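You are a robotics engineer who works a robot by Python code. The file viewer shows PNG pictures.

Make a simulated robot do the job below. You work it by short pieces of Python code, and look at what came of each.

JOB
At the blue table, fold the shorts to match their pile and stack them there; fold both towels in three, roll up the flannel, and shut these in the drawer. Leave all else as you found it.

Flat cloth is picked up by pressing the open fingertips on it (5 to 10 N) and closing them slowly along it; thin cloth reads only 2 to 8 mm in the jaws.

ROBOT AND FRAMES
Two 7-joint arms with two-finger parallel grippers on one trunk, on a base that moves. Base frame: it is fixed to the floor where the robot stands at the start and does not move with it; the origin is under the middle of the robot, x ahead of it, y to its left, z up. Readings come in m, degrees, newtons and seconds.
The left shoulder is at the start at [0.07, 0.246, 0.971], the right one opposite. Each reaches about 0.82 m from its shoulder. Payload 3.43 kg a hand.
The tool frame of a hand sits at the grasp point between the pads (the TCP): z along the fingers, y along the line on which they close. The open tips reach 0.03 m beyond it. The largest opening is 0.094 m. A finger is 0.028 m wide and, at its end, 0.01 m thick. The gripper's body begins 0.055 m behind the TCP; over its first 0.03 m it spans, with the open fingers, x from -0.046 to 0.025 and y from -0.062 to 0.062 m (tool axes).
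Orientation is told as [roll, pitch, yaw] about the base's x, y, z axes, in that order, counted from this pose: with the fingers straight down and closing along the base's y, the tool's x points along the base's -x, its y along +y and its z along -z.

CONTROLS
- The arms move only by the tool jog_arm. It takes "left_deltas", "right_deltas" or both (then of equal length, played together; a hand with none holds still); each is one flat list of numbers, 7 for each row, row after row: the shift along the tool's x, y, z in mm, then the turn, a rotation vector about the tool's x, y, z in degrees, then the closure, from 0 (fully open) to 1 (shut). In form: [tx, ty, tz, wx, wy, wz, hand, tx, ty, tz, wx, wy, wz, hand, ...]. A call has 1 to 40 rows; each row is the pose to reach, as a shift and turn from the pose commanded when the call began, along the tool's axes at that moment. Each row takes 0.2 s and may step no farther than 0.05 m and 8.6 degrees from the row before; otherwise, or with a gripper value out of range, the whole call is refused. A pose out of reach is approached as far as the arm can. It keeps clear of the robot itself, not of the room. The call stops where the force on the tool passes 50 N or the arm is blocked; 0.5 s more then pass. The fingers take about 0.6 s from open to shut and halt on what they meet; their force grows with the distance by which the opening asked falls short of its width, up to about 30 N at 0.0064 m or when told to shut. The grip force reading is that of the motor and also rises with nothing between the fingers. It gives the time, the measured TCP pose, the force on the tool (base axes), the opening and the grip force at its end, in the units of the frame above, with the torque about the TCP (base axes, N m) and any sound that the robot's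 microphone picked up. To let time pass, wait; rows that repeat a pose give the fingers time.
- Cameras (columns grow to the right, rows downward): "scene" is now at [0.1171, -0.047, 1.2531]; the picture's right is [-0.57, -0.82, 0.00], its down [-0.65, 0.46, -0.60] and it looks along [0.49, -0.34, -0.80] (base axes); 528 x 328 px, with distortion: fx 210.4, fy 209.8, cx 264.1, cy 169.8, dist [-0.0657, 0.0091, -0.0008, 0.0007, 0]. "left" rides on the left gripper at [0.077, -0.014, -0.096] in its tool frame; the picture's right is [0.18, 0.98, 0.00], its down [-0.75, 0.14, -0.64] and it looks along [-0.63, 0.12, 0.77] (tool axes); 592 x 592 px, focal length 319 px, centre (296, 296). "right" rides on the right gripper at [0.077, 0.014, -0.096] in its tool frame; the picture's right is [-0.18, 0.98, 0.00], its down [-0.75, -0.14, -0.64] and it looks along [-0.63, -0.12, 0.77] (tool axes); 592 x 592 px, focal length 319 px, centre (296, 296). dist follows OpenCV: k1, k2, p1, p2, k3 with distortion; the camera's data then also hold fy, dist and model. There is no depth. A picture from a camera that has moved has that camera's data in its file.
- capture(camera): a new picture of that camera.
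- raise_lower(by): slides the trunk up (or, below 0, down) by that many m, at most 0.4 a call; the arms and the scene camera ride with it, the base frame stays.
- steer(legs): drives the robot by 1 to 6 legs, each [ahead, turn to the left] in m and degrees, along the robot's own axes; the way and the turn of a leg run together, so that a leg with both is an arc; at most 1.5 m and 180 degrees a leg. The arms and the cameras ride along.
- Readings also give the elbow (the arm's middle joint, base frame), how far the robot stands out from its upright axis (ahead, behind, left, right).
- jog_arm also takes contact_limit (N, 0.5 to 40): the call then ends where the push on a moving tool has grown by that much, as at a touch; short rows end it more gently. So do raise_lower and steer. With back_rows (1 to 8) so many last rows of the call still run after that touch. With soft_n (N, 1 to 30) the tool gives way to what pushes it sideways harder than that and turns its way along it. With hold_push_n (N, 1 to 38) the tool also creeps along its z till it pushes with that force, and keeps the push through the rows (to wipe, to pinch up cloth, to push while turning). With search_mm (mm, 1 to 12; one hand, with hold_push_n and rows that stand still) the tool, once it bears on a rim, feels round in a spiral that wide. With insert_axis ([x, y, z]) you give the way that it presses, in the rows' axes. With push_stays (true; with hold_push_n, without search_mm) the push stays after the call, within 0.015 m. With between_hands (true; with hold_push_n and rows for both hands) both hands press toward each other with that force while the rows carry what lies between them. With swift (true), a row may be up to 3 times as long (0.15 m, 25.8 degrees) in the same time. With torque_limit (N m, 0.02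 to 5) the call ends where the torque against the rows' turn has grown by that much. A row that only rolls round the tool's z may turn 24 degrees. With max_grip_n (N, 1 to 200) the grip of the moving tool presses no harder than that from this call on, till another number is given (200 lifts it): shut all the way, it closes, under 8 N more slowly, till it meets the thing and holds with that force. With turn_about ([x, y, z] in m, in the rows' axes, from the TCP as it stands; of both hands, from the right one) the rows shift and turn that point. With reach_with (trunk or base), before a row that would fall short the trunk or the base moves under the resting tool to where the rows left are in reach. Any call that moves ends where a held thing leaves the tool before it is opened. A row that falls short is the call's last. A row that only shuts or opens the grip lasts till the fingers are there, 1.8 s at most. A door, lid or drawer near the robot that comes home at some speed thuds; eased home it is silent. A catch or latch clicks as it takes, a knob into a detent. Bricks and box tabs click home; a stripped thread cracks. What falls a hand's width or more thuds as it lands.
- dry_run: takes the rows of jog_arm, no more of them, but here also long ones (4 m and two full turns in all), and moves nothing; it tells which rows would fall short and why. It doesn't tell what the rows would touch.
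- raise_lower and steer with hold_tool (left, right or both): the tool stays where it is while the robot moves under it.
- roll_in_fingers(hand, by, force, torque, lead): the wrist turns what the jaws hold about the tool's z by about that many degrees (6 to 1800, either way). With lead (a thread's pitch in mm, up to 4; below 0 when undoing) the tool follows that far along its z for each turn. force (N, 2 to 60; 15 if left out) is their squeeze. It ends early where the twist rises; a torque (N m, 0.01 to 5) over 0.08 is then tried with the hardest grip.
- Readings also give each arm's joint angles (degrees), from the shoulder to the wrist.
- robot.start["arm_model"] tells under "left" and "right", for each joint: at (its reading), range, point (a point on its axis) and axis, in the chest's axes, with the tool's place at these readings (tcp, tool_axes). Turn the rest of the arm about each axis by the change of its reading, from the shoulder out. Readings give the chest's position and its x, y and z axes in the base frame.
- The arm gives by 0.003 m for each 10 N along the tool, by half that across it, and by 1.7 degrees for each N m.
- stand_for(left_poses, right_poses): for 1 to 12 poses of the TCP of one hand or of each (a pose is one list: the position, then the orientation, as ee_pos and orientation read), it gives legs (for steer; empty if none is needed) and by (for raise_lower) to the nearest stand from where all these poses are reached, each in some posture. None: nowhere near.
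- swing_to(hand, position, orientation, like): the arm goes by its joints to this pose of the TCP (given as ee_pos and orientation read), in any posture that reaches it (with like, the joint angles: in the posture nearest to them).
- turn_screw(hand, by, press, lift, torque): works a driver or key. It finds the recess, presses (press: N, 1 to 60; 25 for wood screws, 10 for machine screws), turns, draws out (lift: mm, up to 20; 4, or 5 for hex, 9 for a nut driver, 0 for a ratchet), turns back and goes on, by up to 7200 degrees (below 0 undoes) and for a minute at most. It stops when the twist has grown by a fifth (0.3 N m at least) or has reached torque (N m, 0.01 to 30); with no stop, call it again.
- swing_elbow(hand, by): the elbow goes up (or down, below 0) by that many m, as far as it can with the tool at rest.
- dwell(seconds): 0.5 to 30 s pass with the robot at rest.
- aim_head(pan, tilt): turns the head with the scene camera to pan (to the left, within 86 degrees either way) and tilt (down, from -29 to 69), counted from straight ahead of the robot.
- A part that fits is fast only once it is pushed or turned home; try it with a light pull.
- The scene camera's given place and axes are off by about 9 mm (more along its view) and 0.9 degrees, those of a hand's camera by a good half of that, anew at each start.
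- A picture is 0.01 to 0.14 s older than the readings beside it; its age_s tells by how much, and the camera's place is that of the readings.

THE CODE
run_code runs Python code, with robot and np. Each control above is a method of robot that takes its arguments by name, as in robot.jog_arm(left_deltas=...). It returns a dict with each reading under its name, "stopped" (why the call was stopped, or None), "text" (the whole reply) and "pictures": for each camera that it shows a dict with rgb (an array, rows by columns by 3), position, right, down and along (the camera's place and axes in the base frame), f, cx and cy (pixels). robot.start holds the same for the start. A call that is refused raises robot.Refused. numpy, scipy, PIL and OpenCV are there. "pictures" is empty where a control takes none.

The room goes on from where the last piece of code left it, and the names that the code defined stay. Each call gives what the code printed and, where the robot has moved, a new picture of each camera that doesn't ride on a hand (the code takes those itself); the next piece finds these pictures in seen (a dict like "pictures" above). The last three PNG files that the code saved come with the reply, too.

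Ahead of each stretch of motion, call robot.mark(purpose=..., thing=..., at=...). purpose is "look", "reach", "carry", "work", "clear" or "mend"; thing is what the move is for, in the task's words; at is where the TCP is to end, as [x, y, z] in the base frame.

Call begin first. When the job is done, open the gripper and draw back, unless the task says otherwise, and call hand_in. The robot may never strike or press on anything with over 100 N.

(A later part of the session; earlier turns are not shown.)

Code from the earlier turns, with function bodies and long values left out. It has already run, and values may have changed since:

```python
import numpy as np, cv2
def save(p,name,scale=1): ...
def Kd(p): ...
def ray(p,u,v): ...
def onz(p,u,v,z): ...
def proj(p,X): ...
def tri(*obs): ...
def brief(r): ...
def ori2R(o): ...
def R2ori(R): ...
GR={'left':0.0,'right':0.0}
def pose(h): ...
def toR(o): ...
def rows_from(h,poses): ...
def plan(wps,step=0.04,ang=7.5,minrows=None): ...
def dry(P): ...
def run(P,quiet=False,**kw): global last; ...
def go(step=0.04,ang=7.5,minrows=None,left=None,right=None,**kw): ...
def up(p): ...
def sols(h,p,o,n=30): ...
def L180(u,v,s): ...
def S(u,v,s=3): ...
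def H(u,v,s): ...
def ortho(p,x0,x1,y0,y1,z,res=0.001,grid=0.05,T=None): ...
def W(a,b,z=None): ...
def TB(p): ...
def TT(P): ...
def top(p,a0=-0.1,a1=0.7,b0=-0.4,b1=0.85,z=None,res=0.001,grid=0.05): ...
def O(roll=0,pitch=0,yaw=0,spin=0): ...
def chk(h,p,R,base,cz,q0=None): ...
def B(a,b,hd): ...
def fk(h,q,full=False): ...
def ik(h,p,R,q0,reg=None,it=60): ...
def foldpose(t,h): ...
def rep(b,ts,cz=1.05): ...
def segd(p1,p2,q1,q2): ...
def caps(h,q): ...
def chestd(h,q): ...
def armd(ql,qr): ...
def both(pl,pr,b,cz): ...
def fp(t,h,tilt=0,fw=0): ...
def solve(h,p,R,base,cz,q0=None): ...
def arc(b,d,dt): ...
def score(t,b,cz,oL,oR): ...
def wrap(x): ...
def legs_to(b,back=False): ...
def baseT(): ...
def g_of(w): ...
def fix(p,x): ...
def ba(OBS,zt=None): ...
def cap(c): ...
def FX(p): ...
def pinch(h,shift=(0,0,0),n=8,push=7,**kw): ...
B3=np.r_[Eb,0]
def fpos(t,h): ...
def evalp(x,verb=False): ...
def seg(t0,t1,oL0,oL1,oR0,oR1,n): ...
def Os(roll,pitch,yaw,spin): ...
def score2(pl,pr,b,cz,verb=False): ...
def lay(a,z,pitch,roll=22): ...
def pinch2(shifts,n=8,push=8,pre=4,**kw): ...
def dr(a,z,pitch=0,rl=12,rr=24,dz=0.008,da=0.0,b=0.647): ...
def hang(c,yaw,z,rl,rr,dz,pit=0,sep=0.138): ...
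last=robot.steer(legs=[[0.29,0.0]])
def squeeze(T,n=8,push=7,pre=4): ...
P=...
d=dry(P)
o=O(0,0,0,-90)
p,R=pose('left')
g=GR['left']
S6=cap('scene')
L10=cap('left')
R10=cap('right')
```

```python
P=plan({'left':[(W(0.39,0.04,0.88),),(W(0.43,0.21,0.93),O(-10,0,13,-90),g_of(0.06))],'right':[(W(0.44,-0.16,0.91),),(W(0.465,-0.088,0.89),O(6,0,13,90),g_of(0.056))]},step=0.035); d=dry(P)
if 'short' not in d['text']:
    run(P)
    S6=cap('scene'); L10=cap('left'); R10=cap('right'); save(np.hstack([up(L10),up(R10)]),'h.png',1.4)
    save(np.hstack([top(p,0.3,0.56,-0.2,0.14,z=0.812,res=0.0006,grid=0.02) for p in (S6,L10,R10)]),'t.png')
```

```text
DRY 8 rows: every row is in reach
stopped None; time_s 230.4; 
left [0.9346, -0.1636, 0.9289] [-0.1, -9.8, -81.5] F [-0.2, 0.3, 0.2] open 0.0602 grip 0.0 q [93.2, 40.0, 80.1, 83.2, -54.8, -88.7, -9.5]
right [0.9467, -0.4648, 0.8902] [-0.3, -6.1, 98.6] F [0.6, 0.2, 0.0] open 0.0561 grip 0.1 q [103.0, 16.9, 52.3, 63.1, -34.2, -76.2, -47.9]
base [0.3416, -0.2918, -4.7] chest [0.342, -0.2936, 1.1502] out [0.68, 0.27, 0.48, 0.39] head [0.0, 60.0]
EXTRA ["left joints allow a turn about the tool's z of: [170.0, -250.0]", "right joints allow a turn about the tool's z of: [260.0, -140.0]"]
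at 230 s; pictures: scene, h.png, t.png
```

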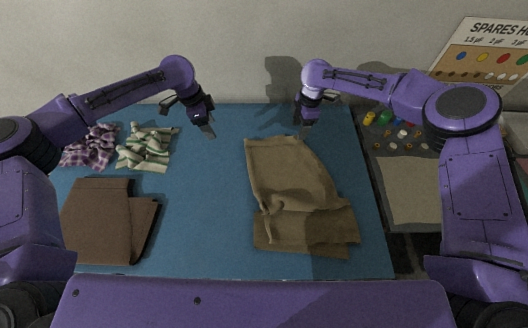

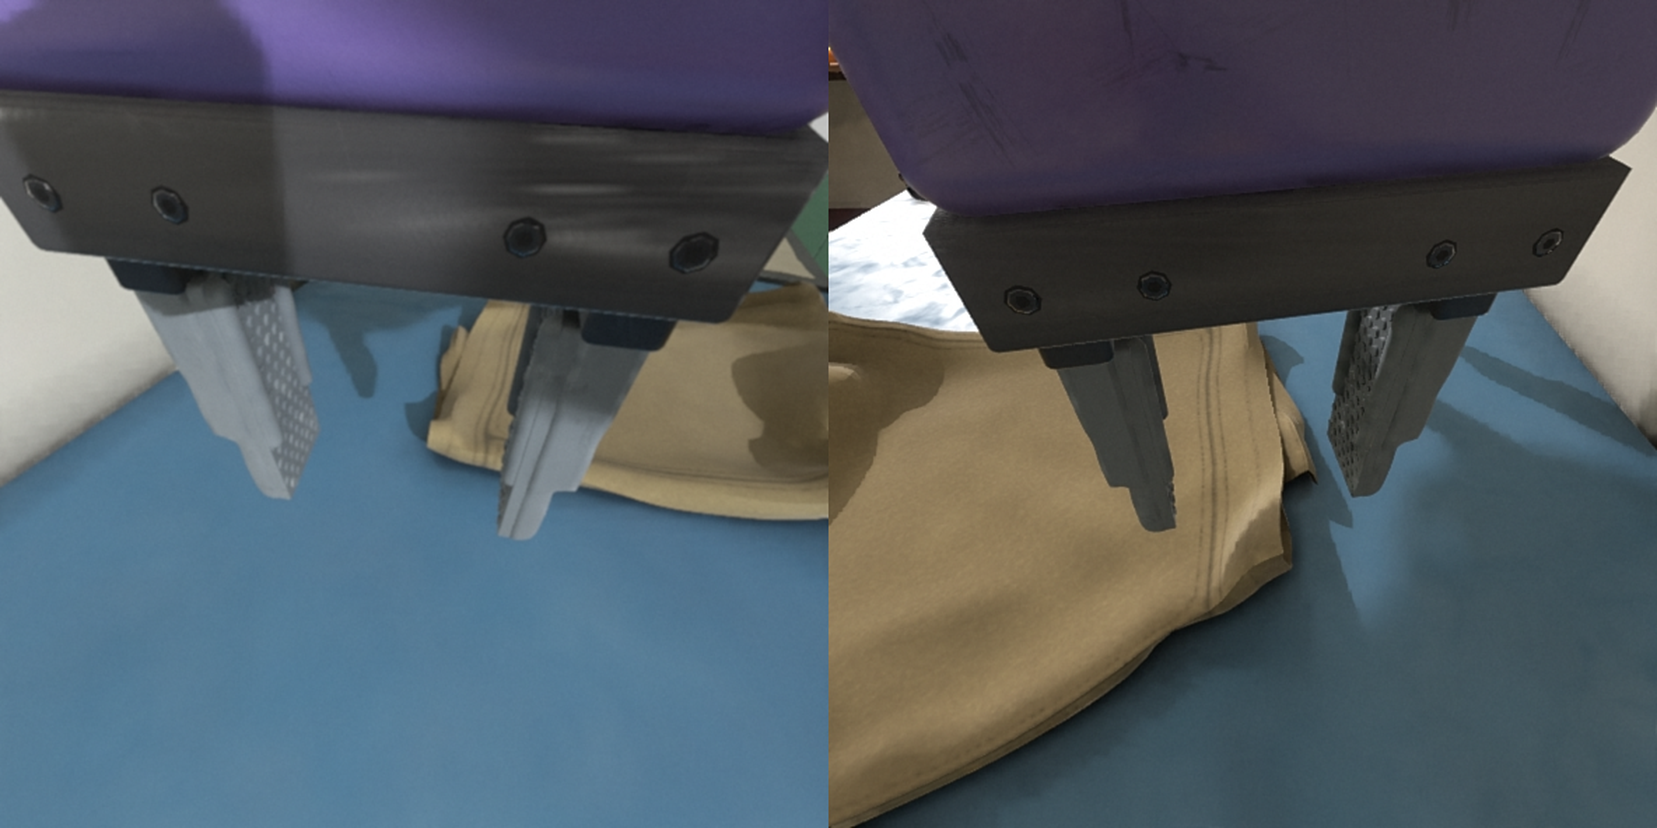

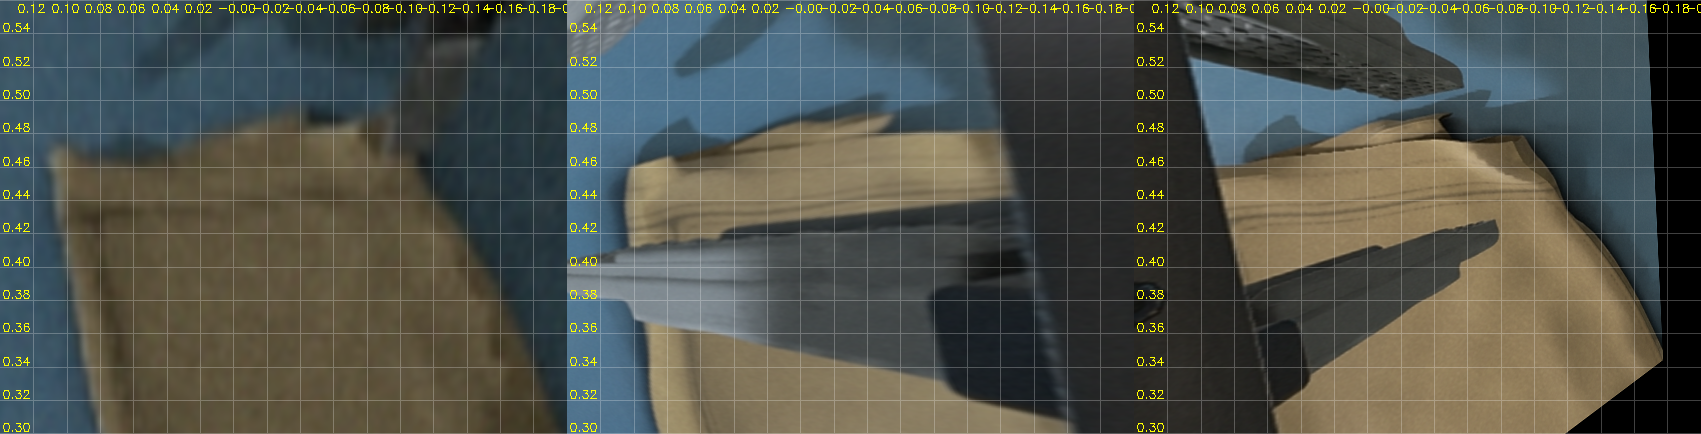

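```python
go(right=[(W(0.461,-0.087,0.86),O(6,2,13,90)),(W(0.461,-0.087,0.838),)],step=0.012,quiet=True)
squeeze({'right':(W(0.458,-0.088),None)},push=6,pre=3)
P=plan({'left':[(W(0.42,0.25,0.94),),(W(0.40,0.30,0.96),),()],'right':[(W(0.45,-0.06,0.90),),(W(0.44,0.03,0.96),O(12,-5,13,90)),(W(0.435,0.115,0.975),O(20,-5,13,90))]},step=0.025); d=dry(P)
if 'short' not in d['text']:
    run(P)
    S6=cap('scene'); L10=cap('left'); R10=cap('right'); save(np.hstack([up(L10),up(R10)]),'h.png',1.4)
```

```text
squeeze None [('right', array([ 0.4583, -0.0865,  0.8344]), 0.0071, 9.3)]
DRY 12 rows: every row is in reach
stopped None; time_s 248.2; 
left [0.912, -0.0722, 0.9596] [-0.1, -9.8, -81.5] F [-0.3, 0.2, 0.0] open 0.0602 grip 0.2 q [96.3, 55.4, 81.2, 92.0, -51.6, -94.5, -13.4]
right [0.9313, -0.2596, 0.9731] [-5.1, -20.1, 100.6] F [0.4, -0.9, -0.4] open 0.0065 grip 8.0 q [105.8, 0.3, 61.5, 57.4, -25.3, -72.0, -40.4]
base [0.3416, -0.2918, -4.7] chest [0.342, -0.2926, 1.1512] out [0.64, 0.27, 0.54, 0.31] head [0.0, 60.0]
EXTRA ["left joints allow a turn about the tool's z of: [170.0, -260.0]", "right joints allow a turn about the tool's z of: [240.0, -150.0]"]
at 248 s; pictures: scene, h.png
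```

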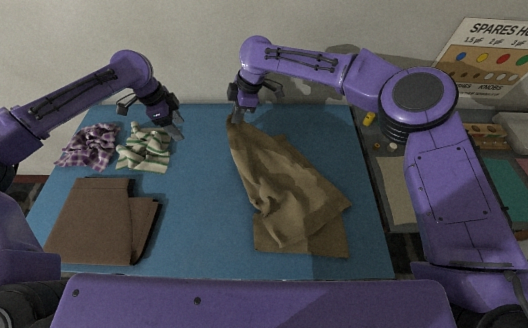

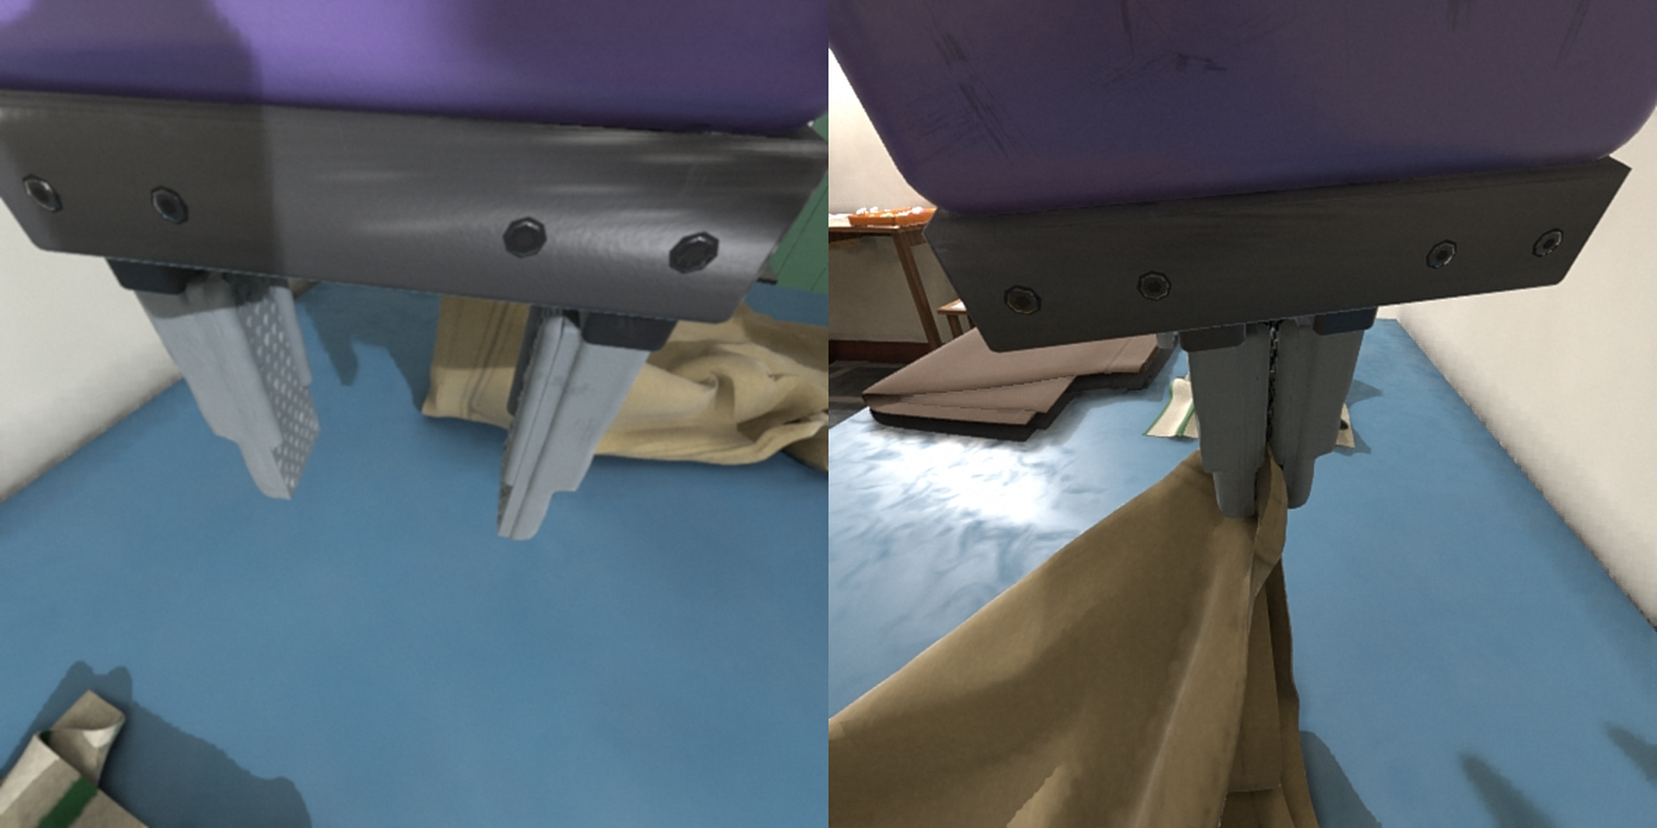

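```python
P=plan({'left':[(W(0.41,0.28,0.95),),(W(0.42,0.24,0.94),),(W(0.43,0.21,0.93),)],'right':[(W(0.45,0.05,0.925),O(12,-2,13,90)),(W(0.462,0.0,0.885),O(8,0,13,90)),(W(0.47,-0.028,0.858),O(6,0,13,90))]},step=0.02); d=dry(P)
if 'short' not in d['text']:
    run(P)
    S6=cap('scene'); L10=cap('left'); R10=cap('right'); save(np.hstack([up(L10),up(R10)]),'h.png',1.4)
    save(np.hstack([top(p,0.0,0.56,-0.3,0.18,z=0.812,res=0.0008) for p in (S6,L10,R10)]),'t.png')
```

```text
DRY 11 rows: every row is in reach
stopped None; time_s 251.3; 
left [0.9353, -0.1638, 0.9295] [-0.1, -9.7, -81.5] F [0.2, 0.6, 0.4] open 0.0602 grip 0.1 q [92.1, 39.8, 81.4, 82.8, -55.3, -89.5, -9.1]
right [0.9561, -0.4043, 0.8574] [0.0, -6.1, 98.8] F [0.8, 0.1, -0.2] open 0.0065 grip 8.0 q [96.5, 5.7, 52.0, 51.4, -32.1, -75.5, -47.7]
base [0.3416, -0.2918, -4.7] chest [0.3418, -0.2927, 1.1515] out [0.69, 0.27, 0.48, 0.33] head [0.0, 60.0]
EXTRA ["left joints allow a turn about the tool's z of: [170.0, -250.0]", "right joints allow a turn about the tool's z of: [250.0, -130.0]"]
at 252 s; pictures: scene, h.png, t.png
```

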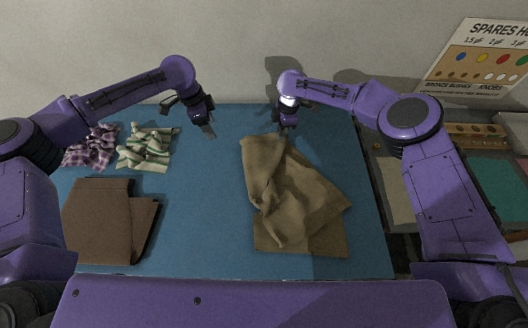

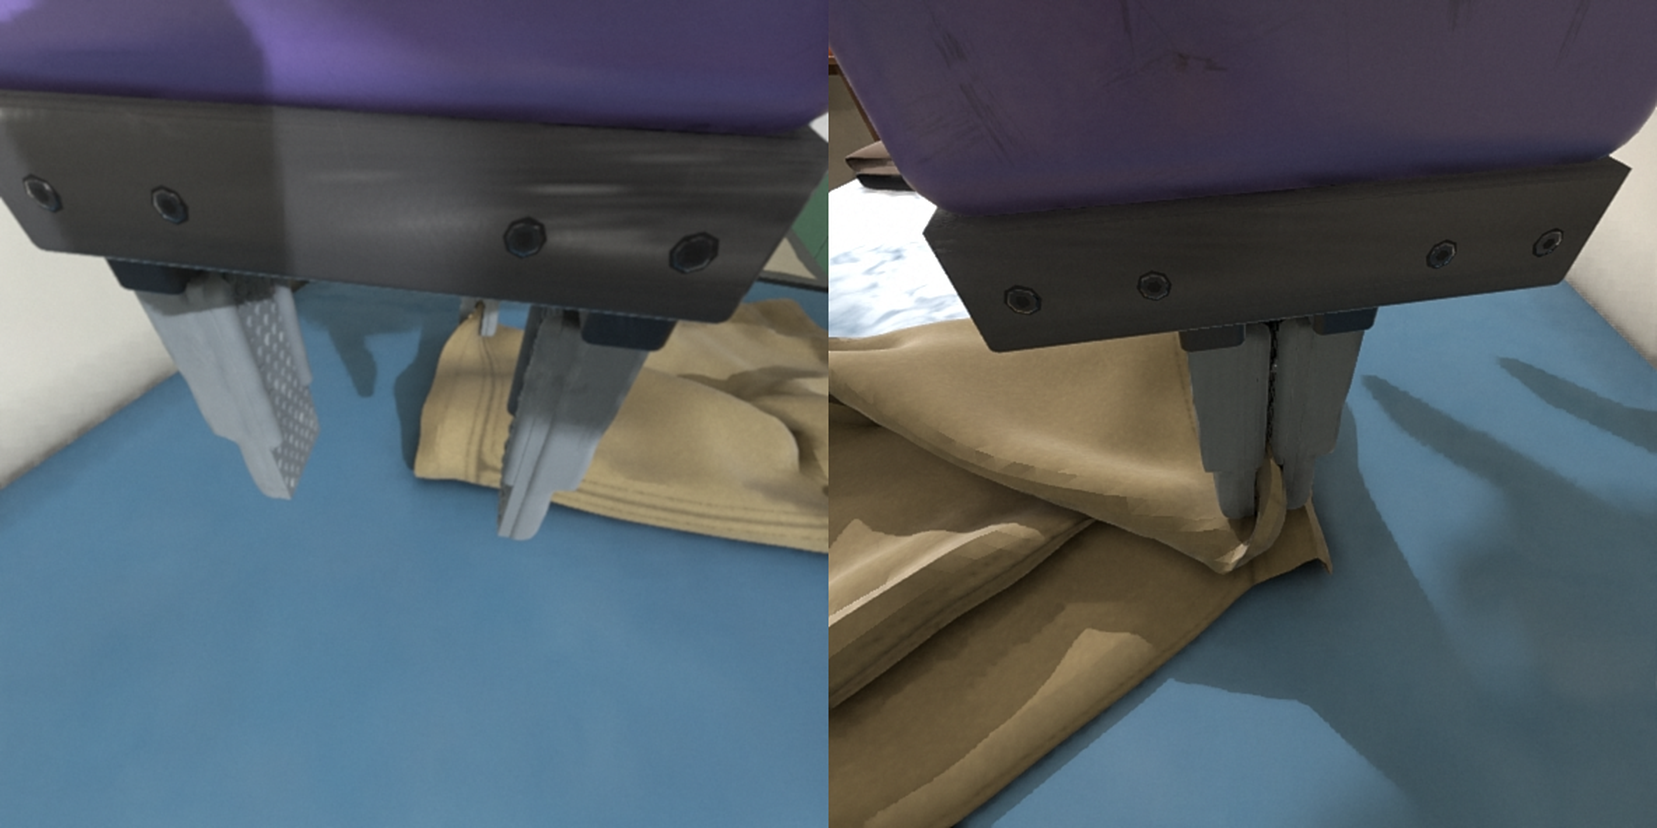

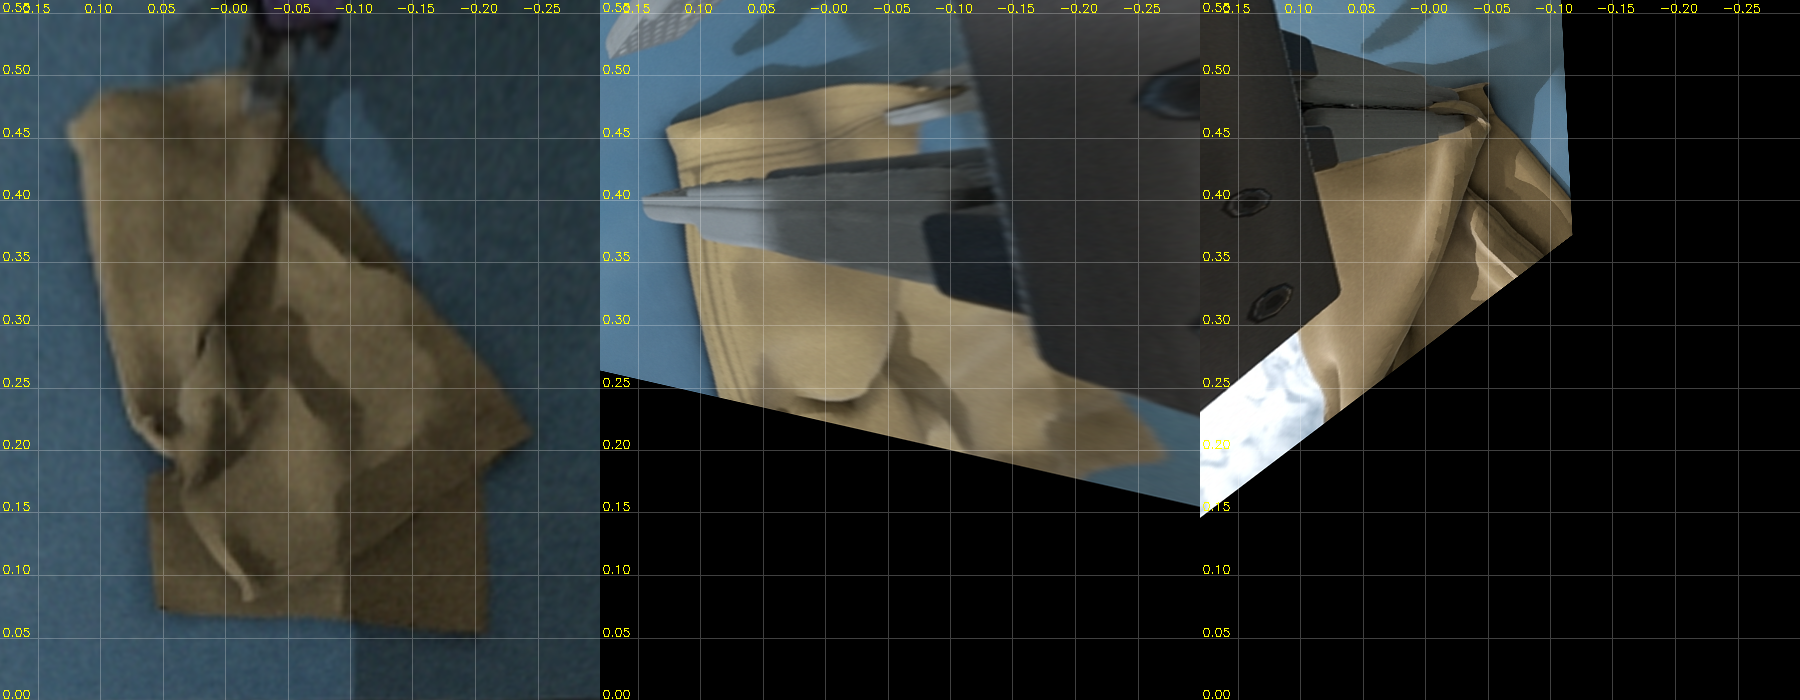

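```python
ps=cap('scene'); pl=cap('left'); pr=cap('right')
save(ps['rgb'],'s.png',3)
save(up(pl),'l.png',1.5)
save(up(pr),'r.png',1.5)
print(brief(last))
```

```text
stopped None; time_s 251.3; 
left [0.9353, -0.1638, 0.9295] [-0.1, -9.7, -81.5] F [0.2, 0.6, 0.4] open 0.0602 grip 0.1 q [92.1, 39.8, 81.4, 82.8, -55.3, -89.5, -9.1]
right [0.9561, -0.4043, 0.8574] [0.0, -6.1, 98.8] F [0.8, 0.1, -0.2] open 0.0065 grip 8.0 q [96.5, 5.7, 52.0, 51.4, -32.1, -75.5, -47.7]
base [0.3416, -0.2918, -4.7] chest [0.3418, -0.2927, 1.1515] out [0.69, 0.27, 0.48, 0.33] head [0.0, 60.0]
EXTRA ["left joints allow a turn about the tool's z of: [170.0, -250.0]", "right joints allow a turn about the tool's z of: [250.0, -130.0]"]
None
at 252 s; pictures: s.png, l.png, r.png
```

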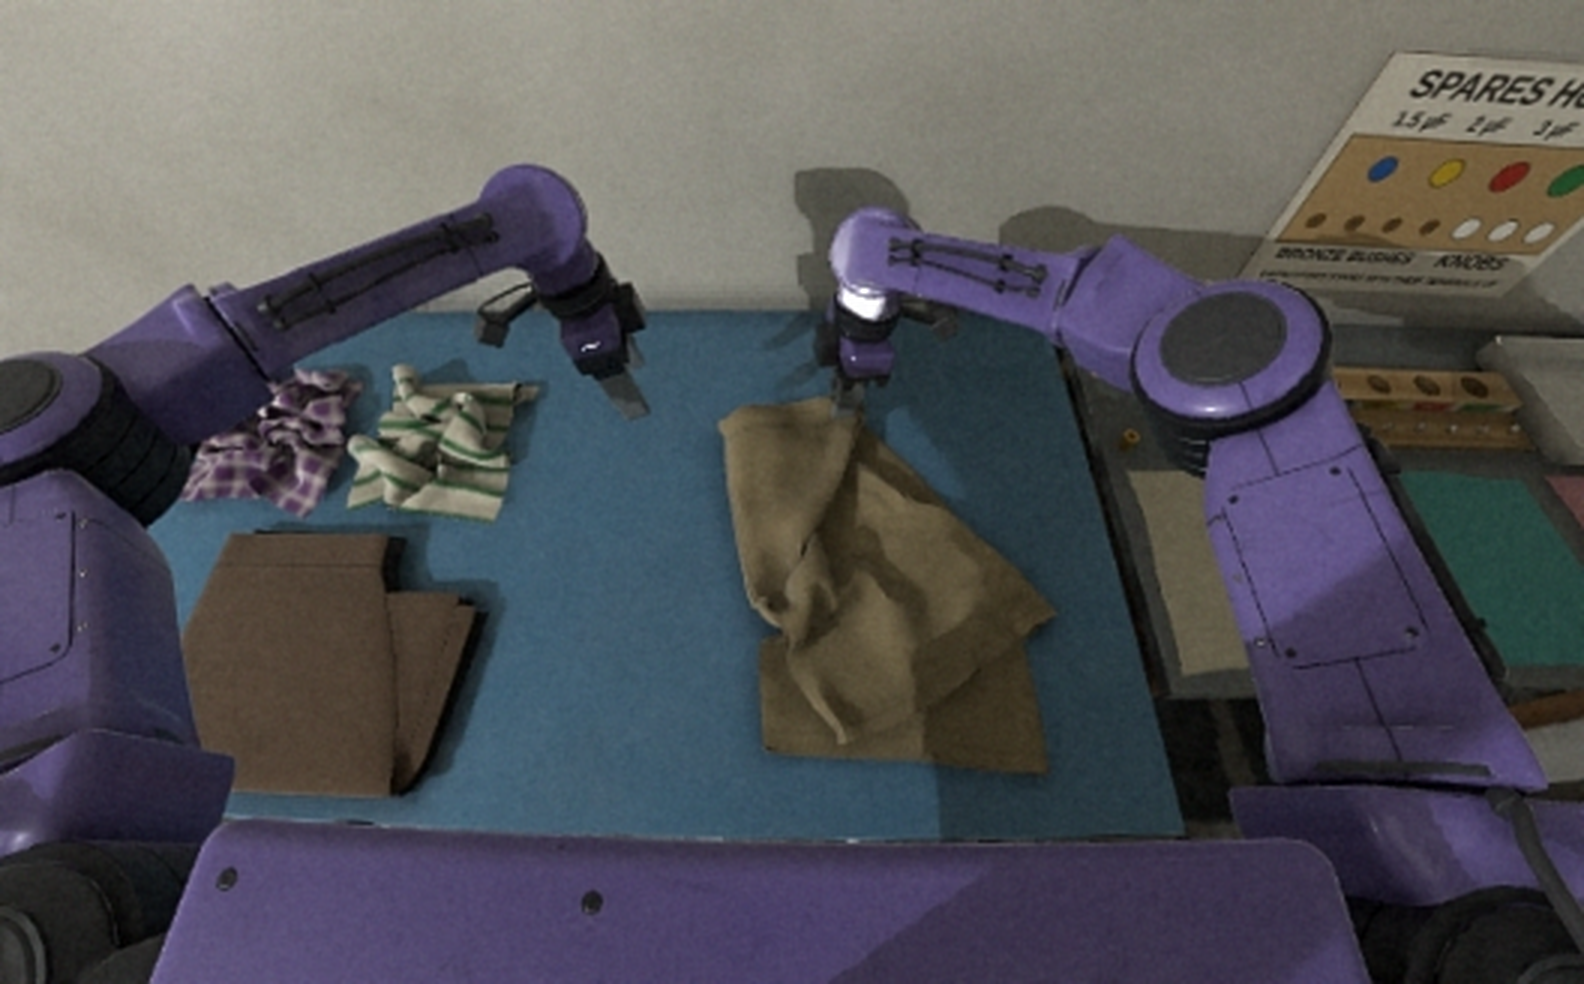

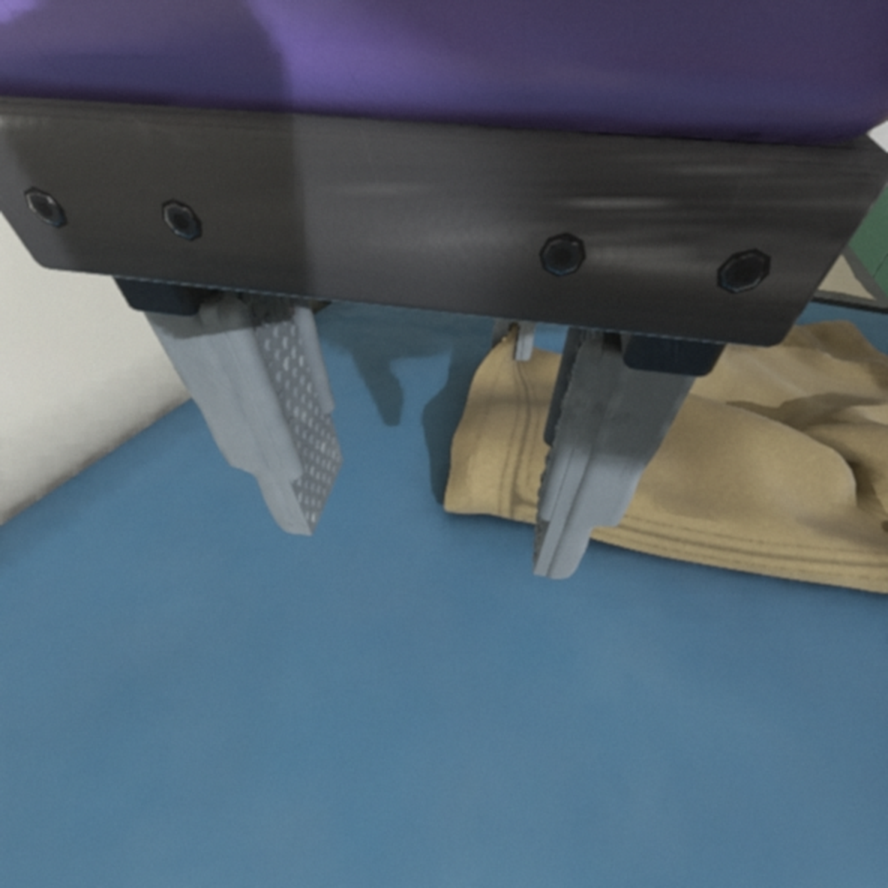

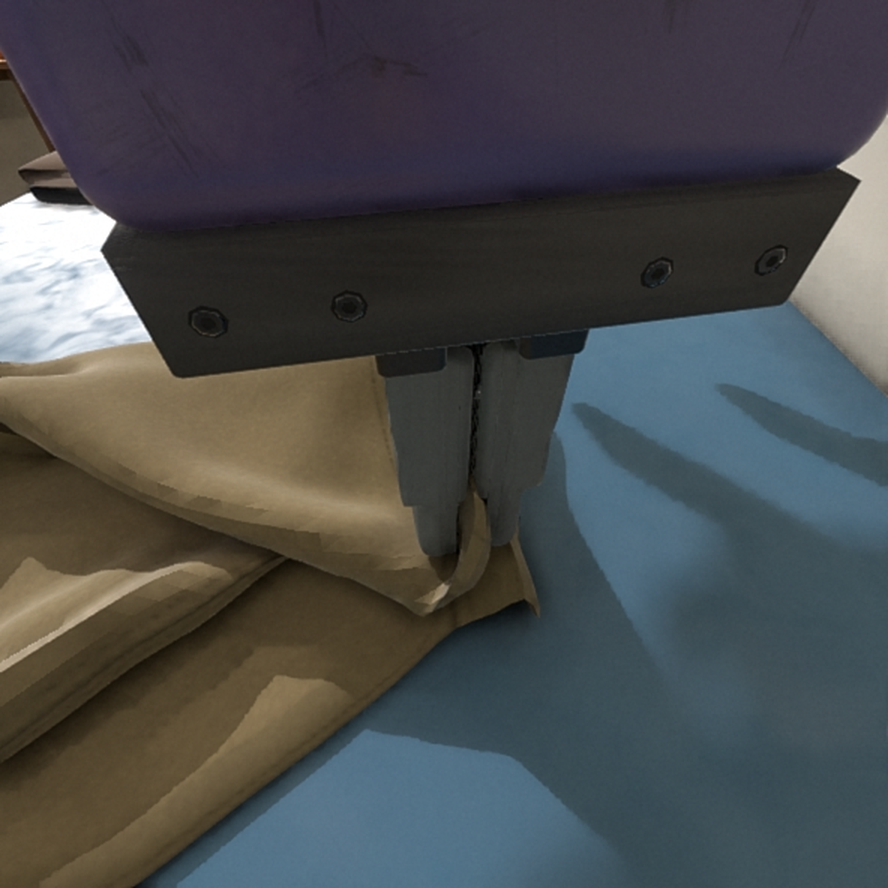

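```python
t=top(ps,-0.05,0.65,-0.35,0.35,res=0.001)
save(t,'t.png',1.4)
print(last.keys())
print(last['text'])
```

```text
dict_keys(['stopped', 'text', 'time_s', 'left_ee_pos', 'left_orientation', 'left_contact_force', 'left_ft_torque', 'left_opening', 'left_grasp_force', 'left_joint angles', 'left_elbow', 'right_ee_pos', 'right_orientation', 'right_contact_force', 'right_ft_torque', 'right_opening', 'right_grasp_force', 'right_joint angles', 'right_elbow', "left joints allow a turn about the tool's z of", "right joints allow a turn about the tool's z of", 'trunk travel left (down, up)', 'robot x, y, heading', 'stands out', 'chest position', 'chest axes', 'head pan, tilt', 'pictures'])
time_s: 251.3
left_ee_pos: [0.9353, -0.1638, 0.9295]
left_orientation: [-0.1, -9.7, -81.5]
left_contact_force: [0.2, 0.6, 0.4]
left_ft_torque: [-0.07, 0.03, -0.01]
left_opening: 0.0602
left_grasp_force: 0.1
left_joint angles: [92.1, 39.8, 81.4, 82.8, -55.3, -89.5, -9.1]
left_elbow: [0.683, 0.091, 1.156]
right_ee_pos: [0.9561, -0.4043, 0.8574]
right_orientation: [0.0, -6.1, 98.8]
right_contact_force: [0.8, 0.1, -0.2]
right_ft_torque: [0.04, 0.19, 0.0]
right_opening: 0.0065
right_grasp_force: 8.0
right_joint angles: [96.5, 5.7, 52.0, 51.4, -32.1, -75.5, -47.7]
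right_elbow: [0.682, -0.571, 1.167]
left joints allow a turn about the tool's z of: [170.0, -250.0]
right joints allow a turn about the tool's z of: [250.0, -130.0]
trunk travel left (down, up): [-0.731, 0.109]
robot x, y, heading: [0.3416, -0.2918, -4.7]
stands out: [0.69, 0.27, 0.48, 0.33]
chest position: [0.3418, -0.2927, 1.1515]
chest axes: [[0.9971, -0.0765, -0.0001], [0.0765, 0.9971, -0.0003], [0.0001, 0.0003, 1.0]]
head pan, tilt: [0.0, 60.0]
at 252 s; pictures: t.png
```

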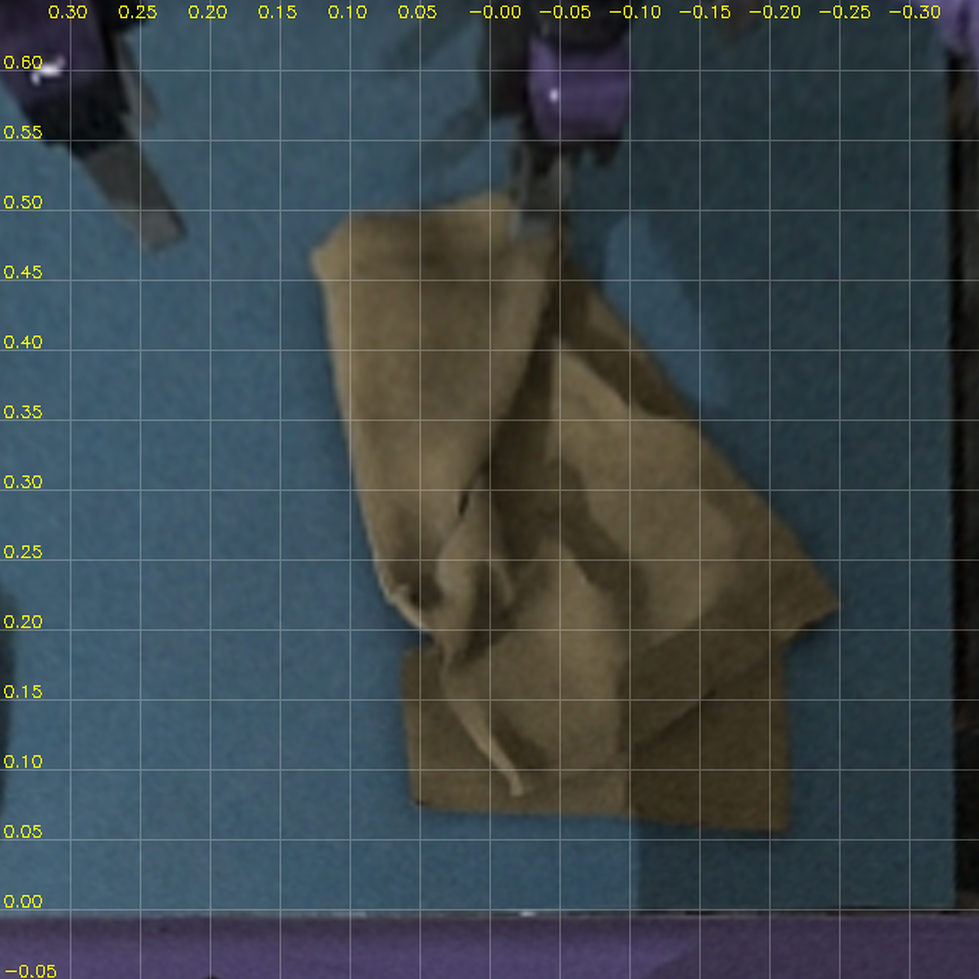

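```python
print(TB(onz(pr,*H(537,612,1.5),0.803)) if True else 0)
for z in [0.803,0.81,0.82]: print(z,TB(onz(pr,*H(425,612,1.5),z)), TB(onz(pl,*H(446,510,1.5),z)))
tl=top(pl,0.25,0.6,-0.15,0.2,z=0.805,res=0.0005); tr=top(pr,0.25,0.6,-0.15,0.2,z=0.805,res=0.0005)
save(np.hstack([tl,tr]),'t.png',1)
```

```text
[ 0.495  -0.0454  0.803 ]
0.803 [ 0.4587 -0.0467  0.803 ] [0.4598 0.1194 0.803 ]
0.81 [ 0.4593 -0.0503  0.81  ] [0.4576 0.1253 0.81  ]
0.82 [ 0.4602 -0.0553  0.82  ] [0.4545 0.1337 0.82  ]
at 252 s; pictures: t.png
```

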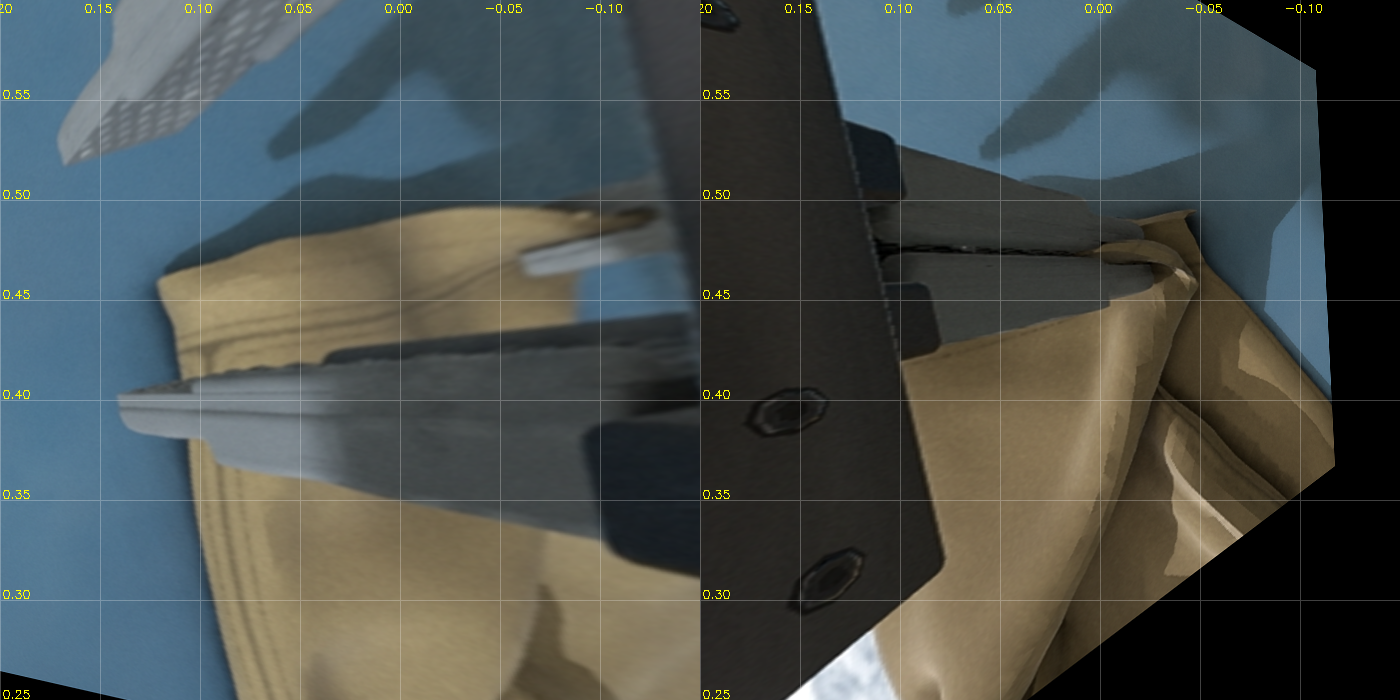

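```python
robot.mark(purpose='reach',thing='shorts (waistband)',at=[float(x) for x in W(0.476,-0.028,0.836)])
yw=12
P=plan({'left':[(W(0.445,0.135,0.875),O(-7,5,yw,-90),g_of(0.062)),(W(0.452,0.103,0.848),O(-6,6,yw,-90),g_of(0.062))],
        'right':[(W(0.474,-0.030,0.846),O(7,2,yw,90),1.0),(W(0.479,-0.029,0.848),O(8,6,yw,90),g_of(0.062))]},step=0.025,minrows=[3,4])
d=dry(P); print(d['text'][:600])
if 'short' not in d['text']:
    run(P)
    pl=cap('left'); pr=cap('right')
    save(np.hstack([up(pl),up(pr)]),'h.png',1.4)
```

```text
DRY 8 rows: every row is in reach
every row is in reach
stopped None; time_s 254.2; 
left [0.9485, -0.272, 0.8486] [-6.2, -5.8, -81.5] F [-0.2, 0.1, -0.2] open 0.0602 grip 0.1 q [84.0, 13.3, 78.7, 54.7, -52.4, -89.7, -11.5]
right [0.9658, -0.4059, 0.8486] [6.2, -8.0, 96.7] F [1.0, -0.1, -0.6] open 0.0626 grip 0.0 q [88.5, -1.7, 54.9, 30.4, -23.1, -90.2, -50.0]
base [0.3416, -0.2918, -4.7] chest [0.342, -0.2932, 1.1509] out [0.72, 0.27, 0.36, 0.31] head [0.0, 60.0]
EXTRA ["left joints allow a turn about the tool's z of: [160.0, -220.0]", "right joints allow a turn about the tool's z of: [230.0, -130.0]"]
at 254 s; pictures: scene, h.png
```

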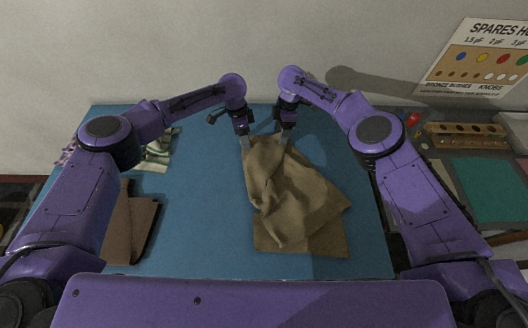

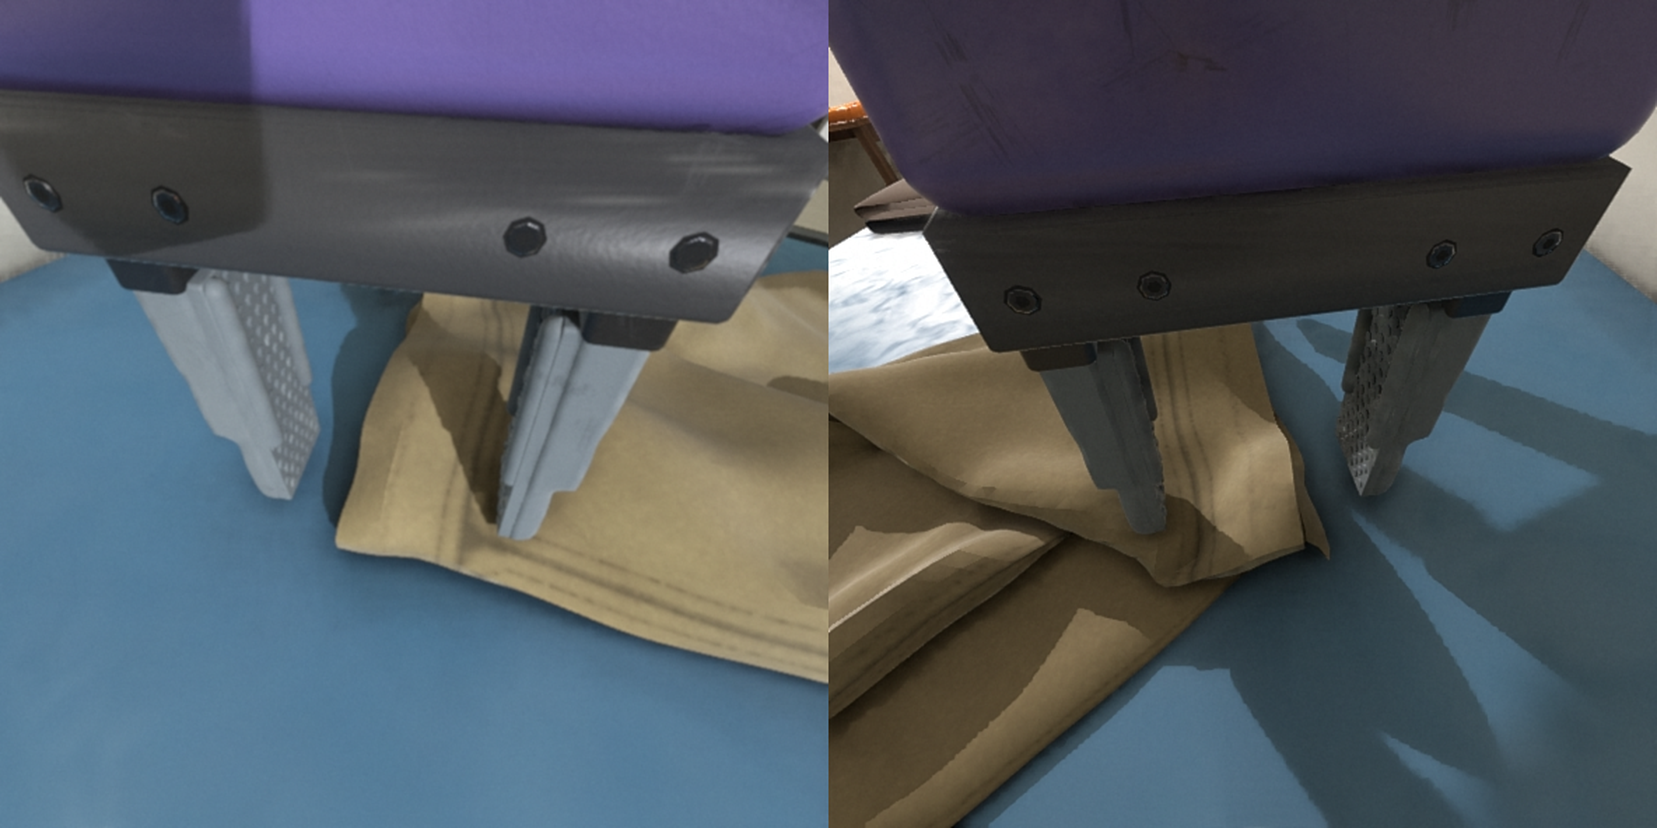

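```python
robot.mark(purpose='reach',thing='shorts (waistband)',at=[float(x) for x in W(0.452,-0.033,0.834)])
r=go(left=[(W(0.451,0.103,0.838),None,None)],right=[(W(0.477,-0.030,0.838),None,None)],quiet=True)
print(r['left_contact_force'],r['right_contact_force'])
ua=np.array([np.cos(np.radians(yw)),np.sin(np.radians(yw))])
el=np.array([0.451,0.103])-ua*0.024; er=np.array([0.477,-0.030])-ua*0.024
r=squeeze({'left':(W(*el,0.83),None),'right':(W(*er,0.83),None)},n=8,push=7,pre=3)
brief(r)
pl=cap('left'); pr=cap('right')
save(np.hstack([up(pl),up(pr)]),'h.png',1.4)
```

```text
[0.1, -0.3, 0.1] [0.7, 0.3, 0.8]
squeeze None [('left', array([0.4271, 0.0973, 0.8345]), 0.0065, 4.2), ('right', array([ 0.4538, -0.0334,  0.8401]), 0.0088, 30.1)]
stopped None; time_s 257.7; 
left [0.9233, -0.2758, 0.8345] [-5.7, -6.3, -81.6] F [2.2, 0.3, 6.4] open 0.0065 grip 4.2 q [84.2, 16.6, 76.1, 63.4, -54.9, -84.6, -8.4]
right [0.9399, -0.4081, 0.8401] [5.9, -7.9, 96.4] F [3.8, 1.5, 8.6] open 0.0088 grip 30.1 q [93.5, 5.2, 52.1, 48.0, -26.7, -80.8, -47.2]
base [0.3416, -0.2918, -4.7] chest [0.3407, -0.2925, 1.1509] out [0.69, 0.27, 0.38, 0.33] head [0.0, 60.0]
EXTRA ['left_mean force: [2.04, 0.28, 6.3]', 'right_mean force: [4.02, 1.32, 8.69]', "left joints allow a turn about the tool's z of: [170.0, -230.0]", "right joints allow a turn about the tool's z of: [240.0, -130.0]"]
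at 258 s; pictures: scene, h.png
```

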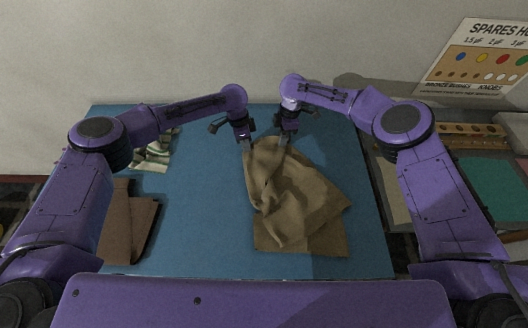

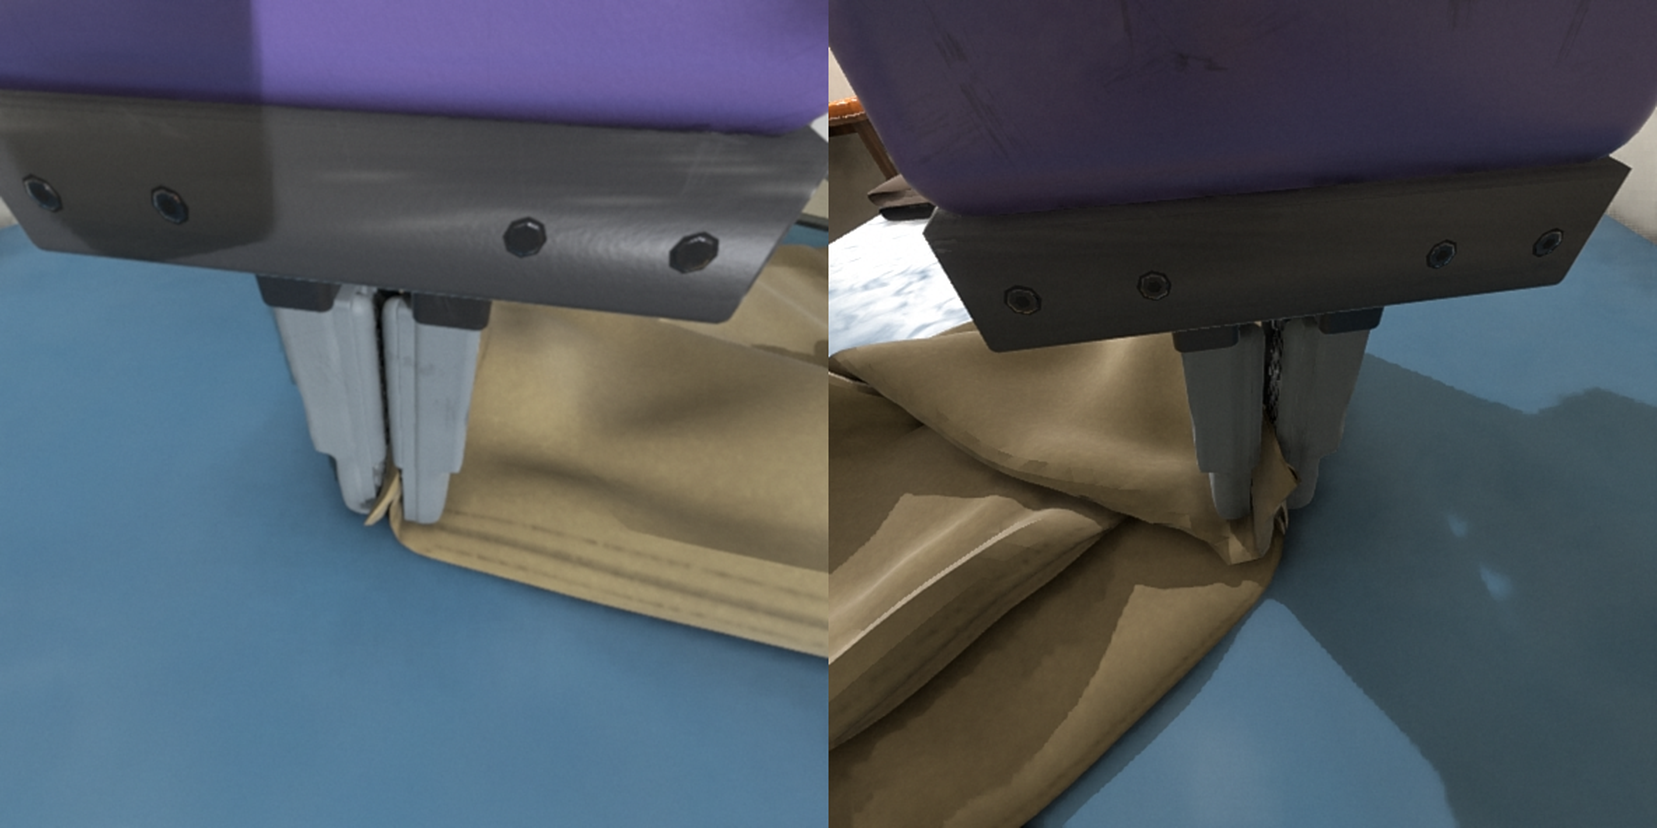

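```python
brief(last); print(GR, baseT())
pl=cap('left'); pr=cap('right')
a=up(pl)[250:450,180:380]; b=up(pr)[250:450,200:400]
save(np.hstack([a,b]),'h.png',4)
```

```text
stopped None; time_s 257.7; 
left [0.9233, -0.2758, 0.8345] [-5.7, -6.3, -81.6] F [2.2, 0.3, 6.4] open 0.0065 grip 4.2 q [84.2, 16.6, 76.1, 63.4, -54.9, -84.6, -8.4]
right [0.9399, -0.4081, 0.8401] [5.9, -7.9, 96.4] F [3.8, 1.5, 8.6] open 0.0088 grip 30.1 q [93.5, 5.2, 52.1, 48.0, -26.7, -80.8, -47.2]
base [0.3416, -0.2918, -4.7] chest [0.3407, -0.2925, 1.1509] out [0.69, 0.27, 0.38, 0.33] head [0.0, 60.0]
EXTRA ['left_mean force: [2.04, 0.28, 6.3]', 'right_mean force: [4.02, 1.32, 8.69]', "left joints allow a turn about the tool's z of: [170.0, -230.0]", "right joints allow a turn about the tool's z of: [240.0, -130.0]"]
{'left': 1.0, 'right': 1.0} [-0.1517  0.0367 -0.3   ]
at 258 s; pictures: h.png
```

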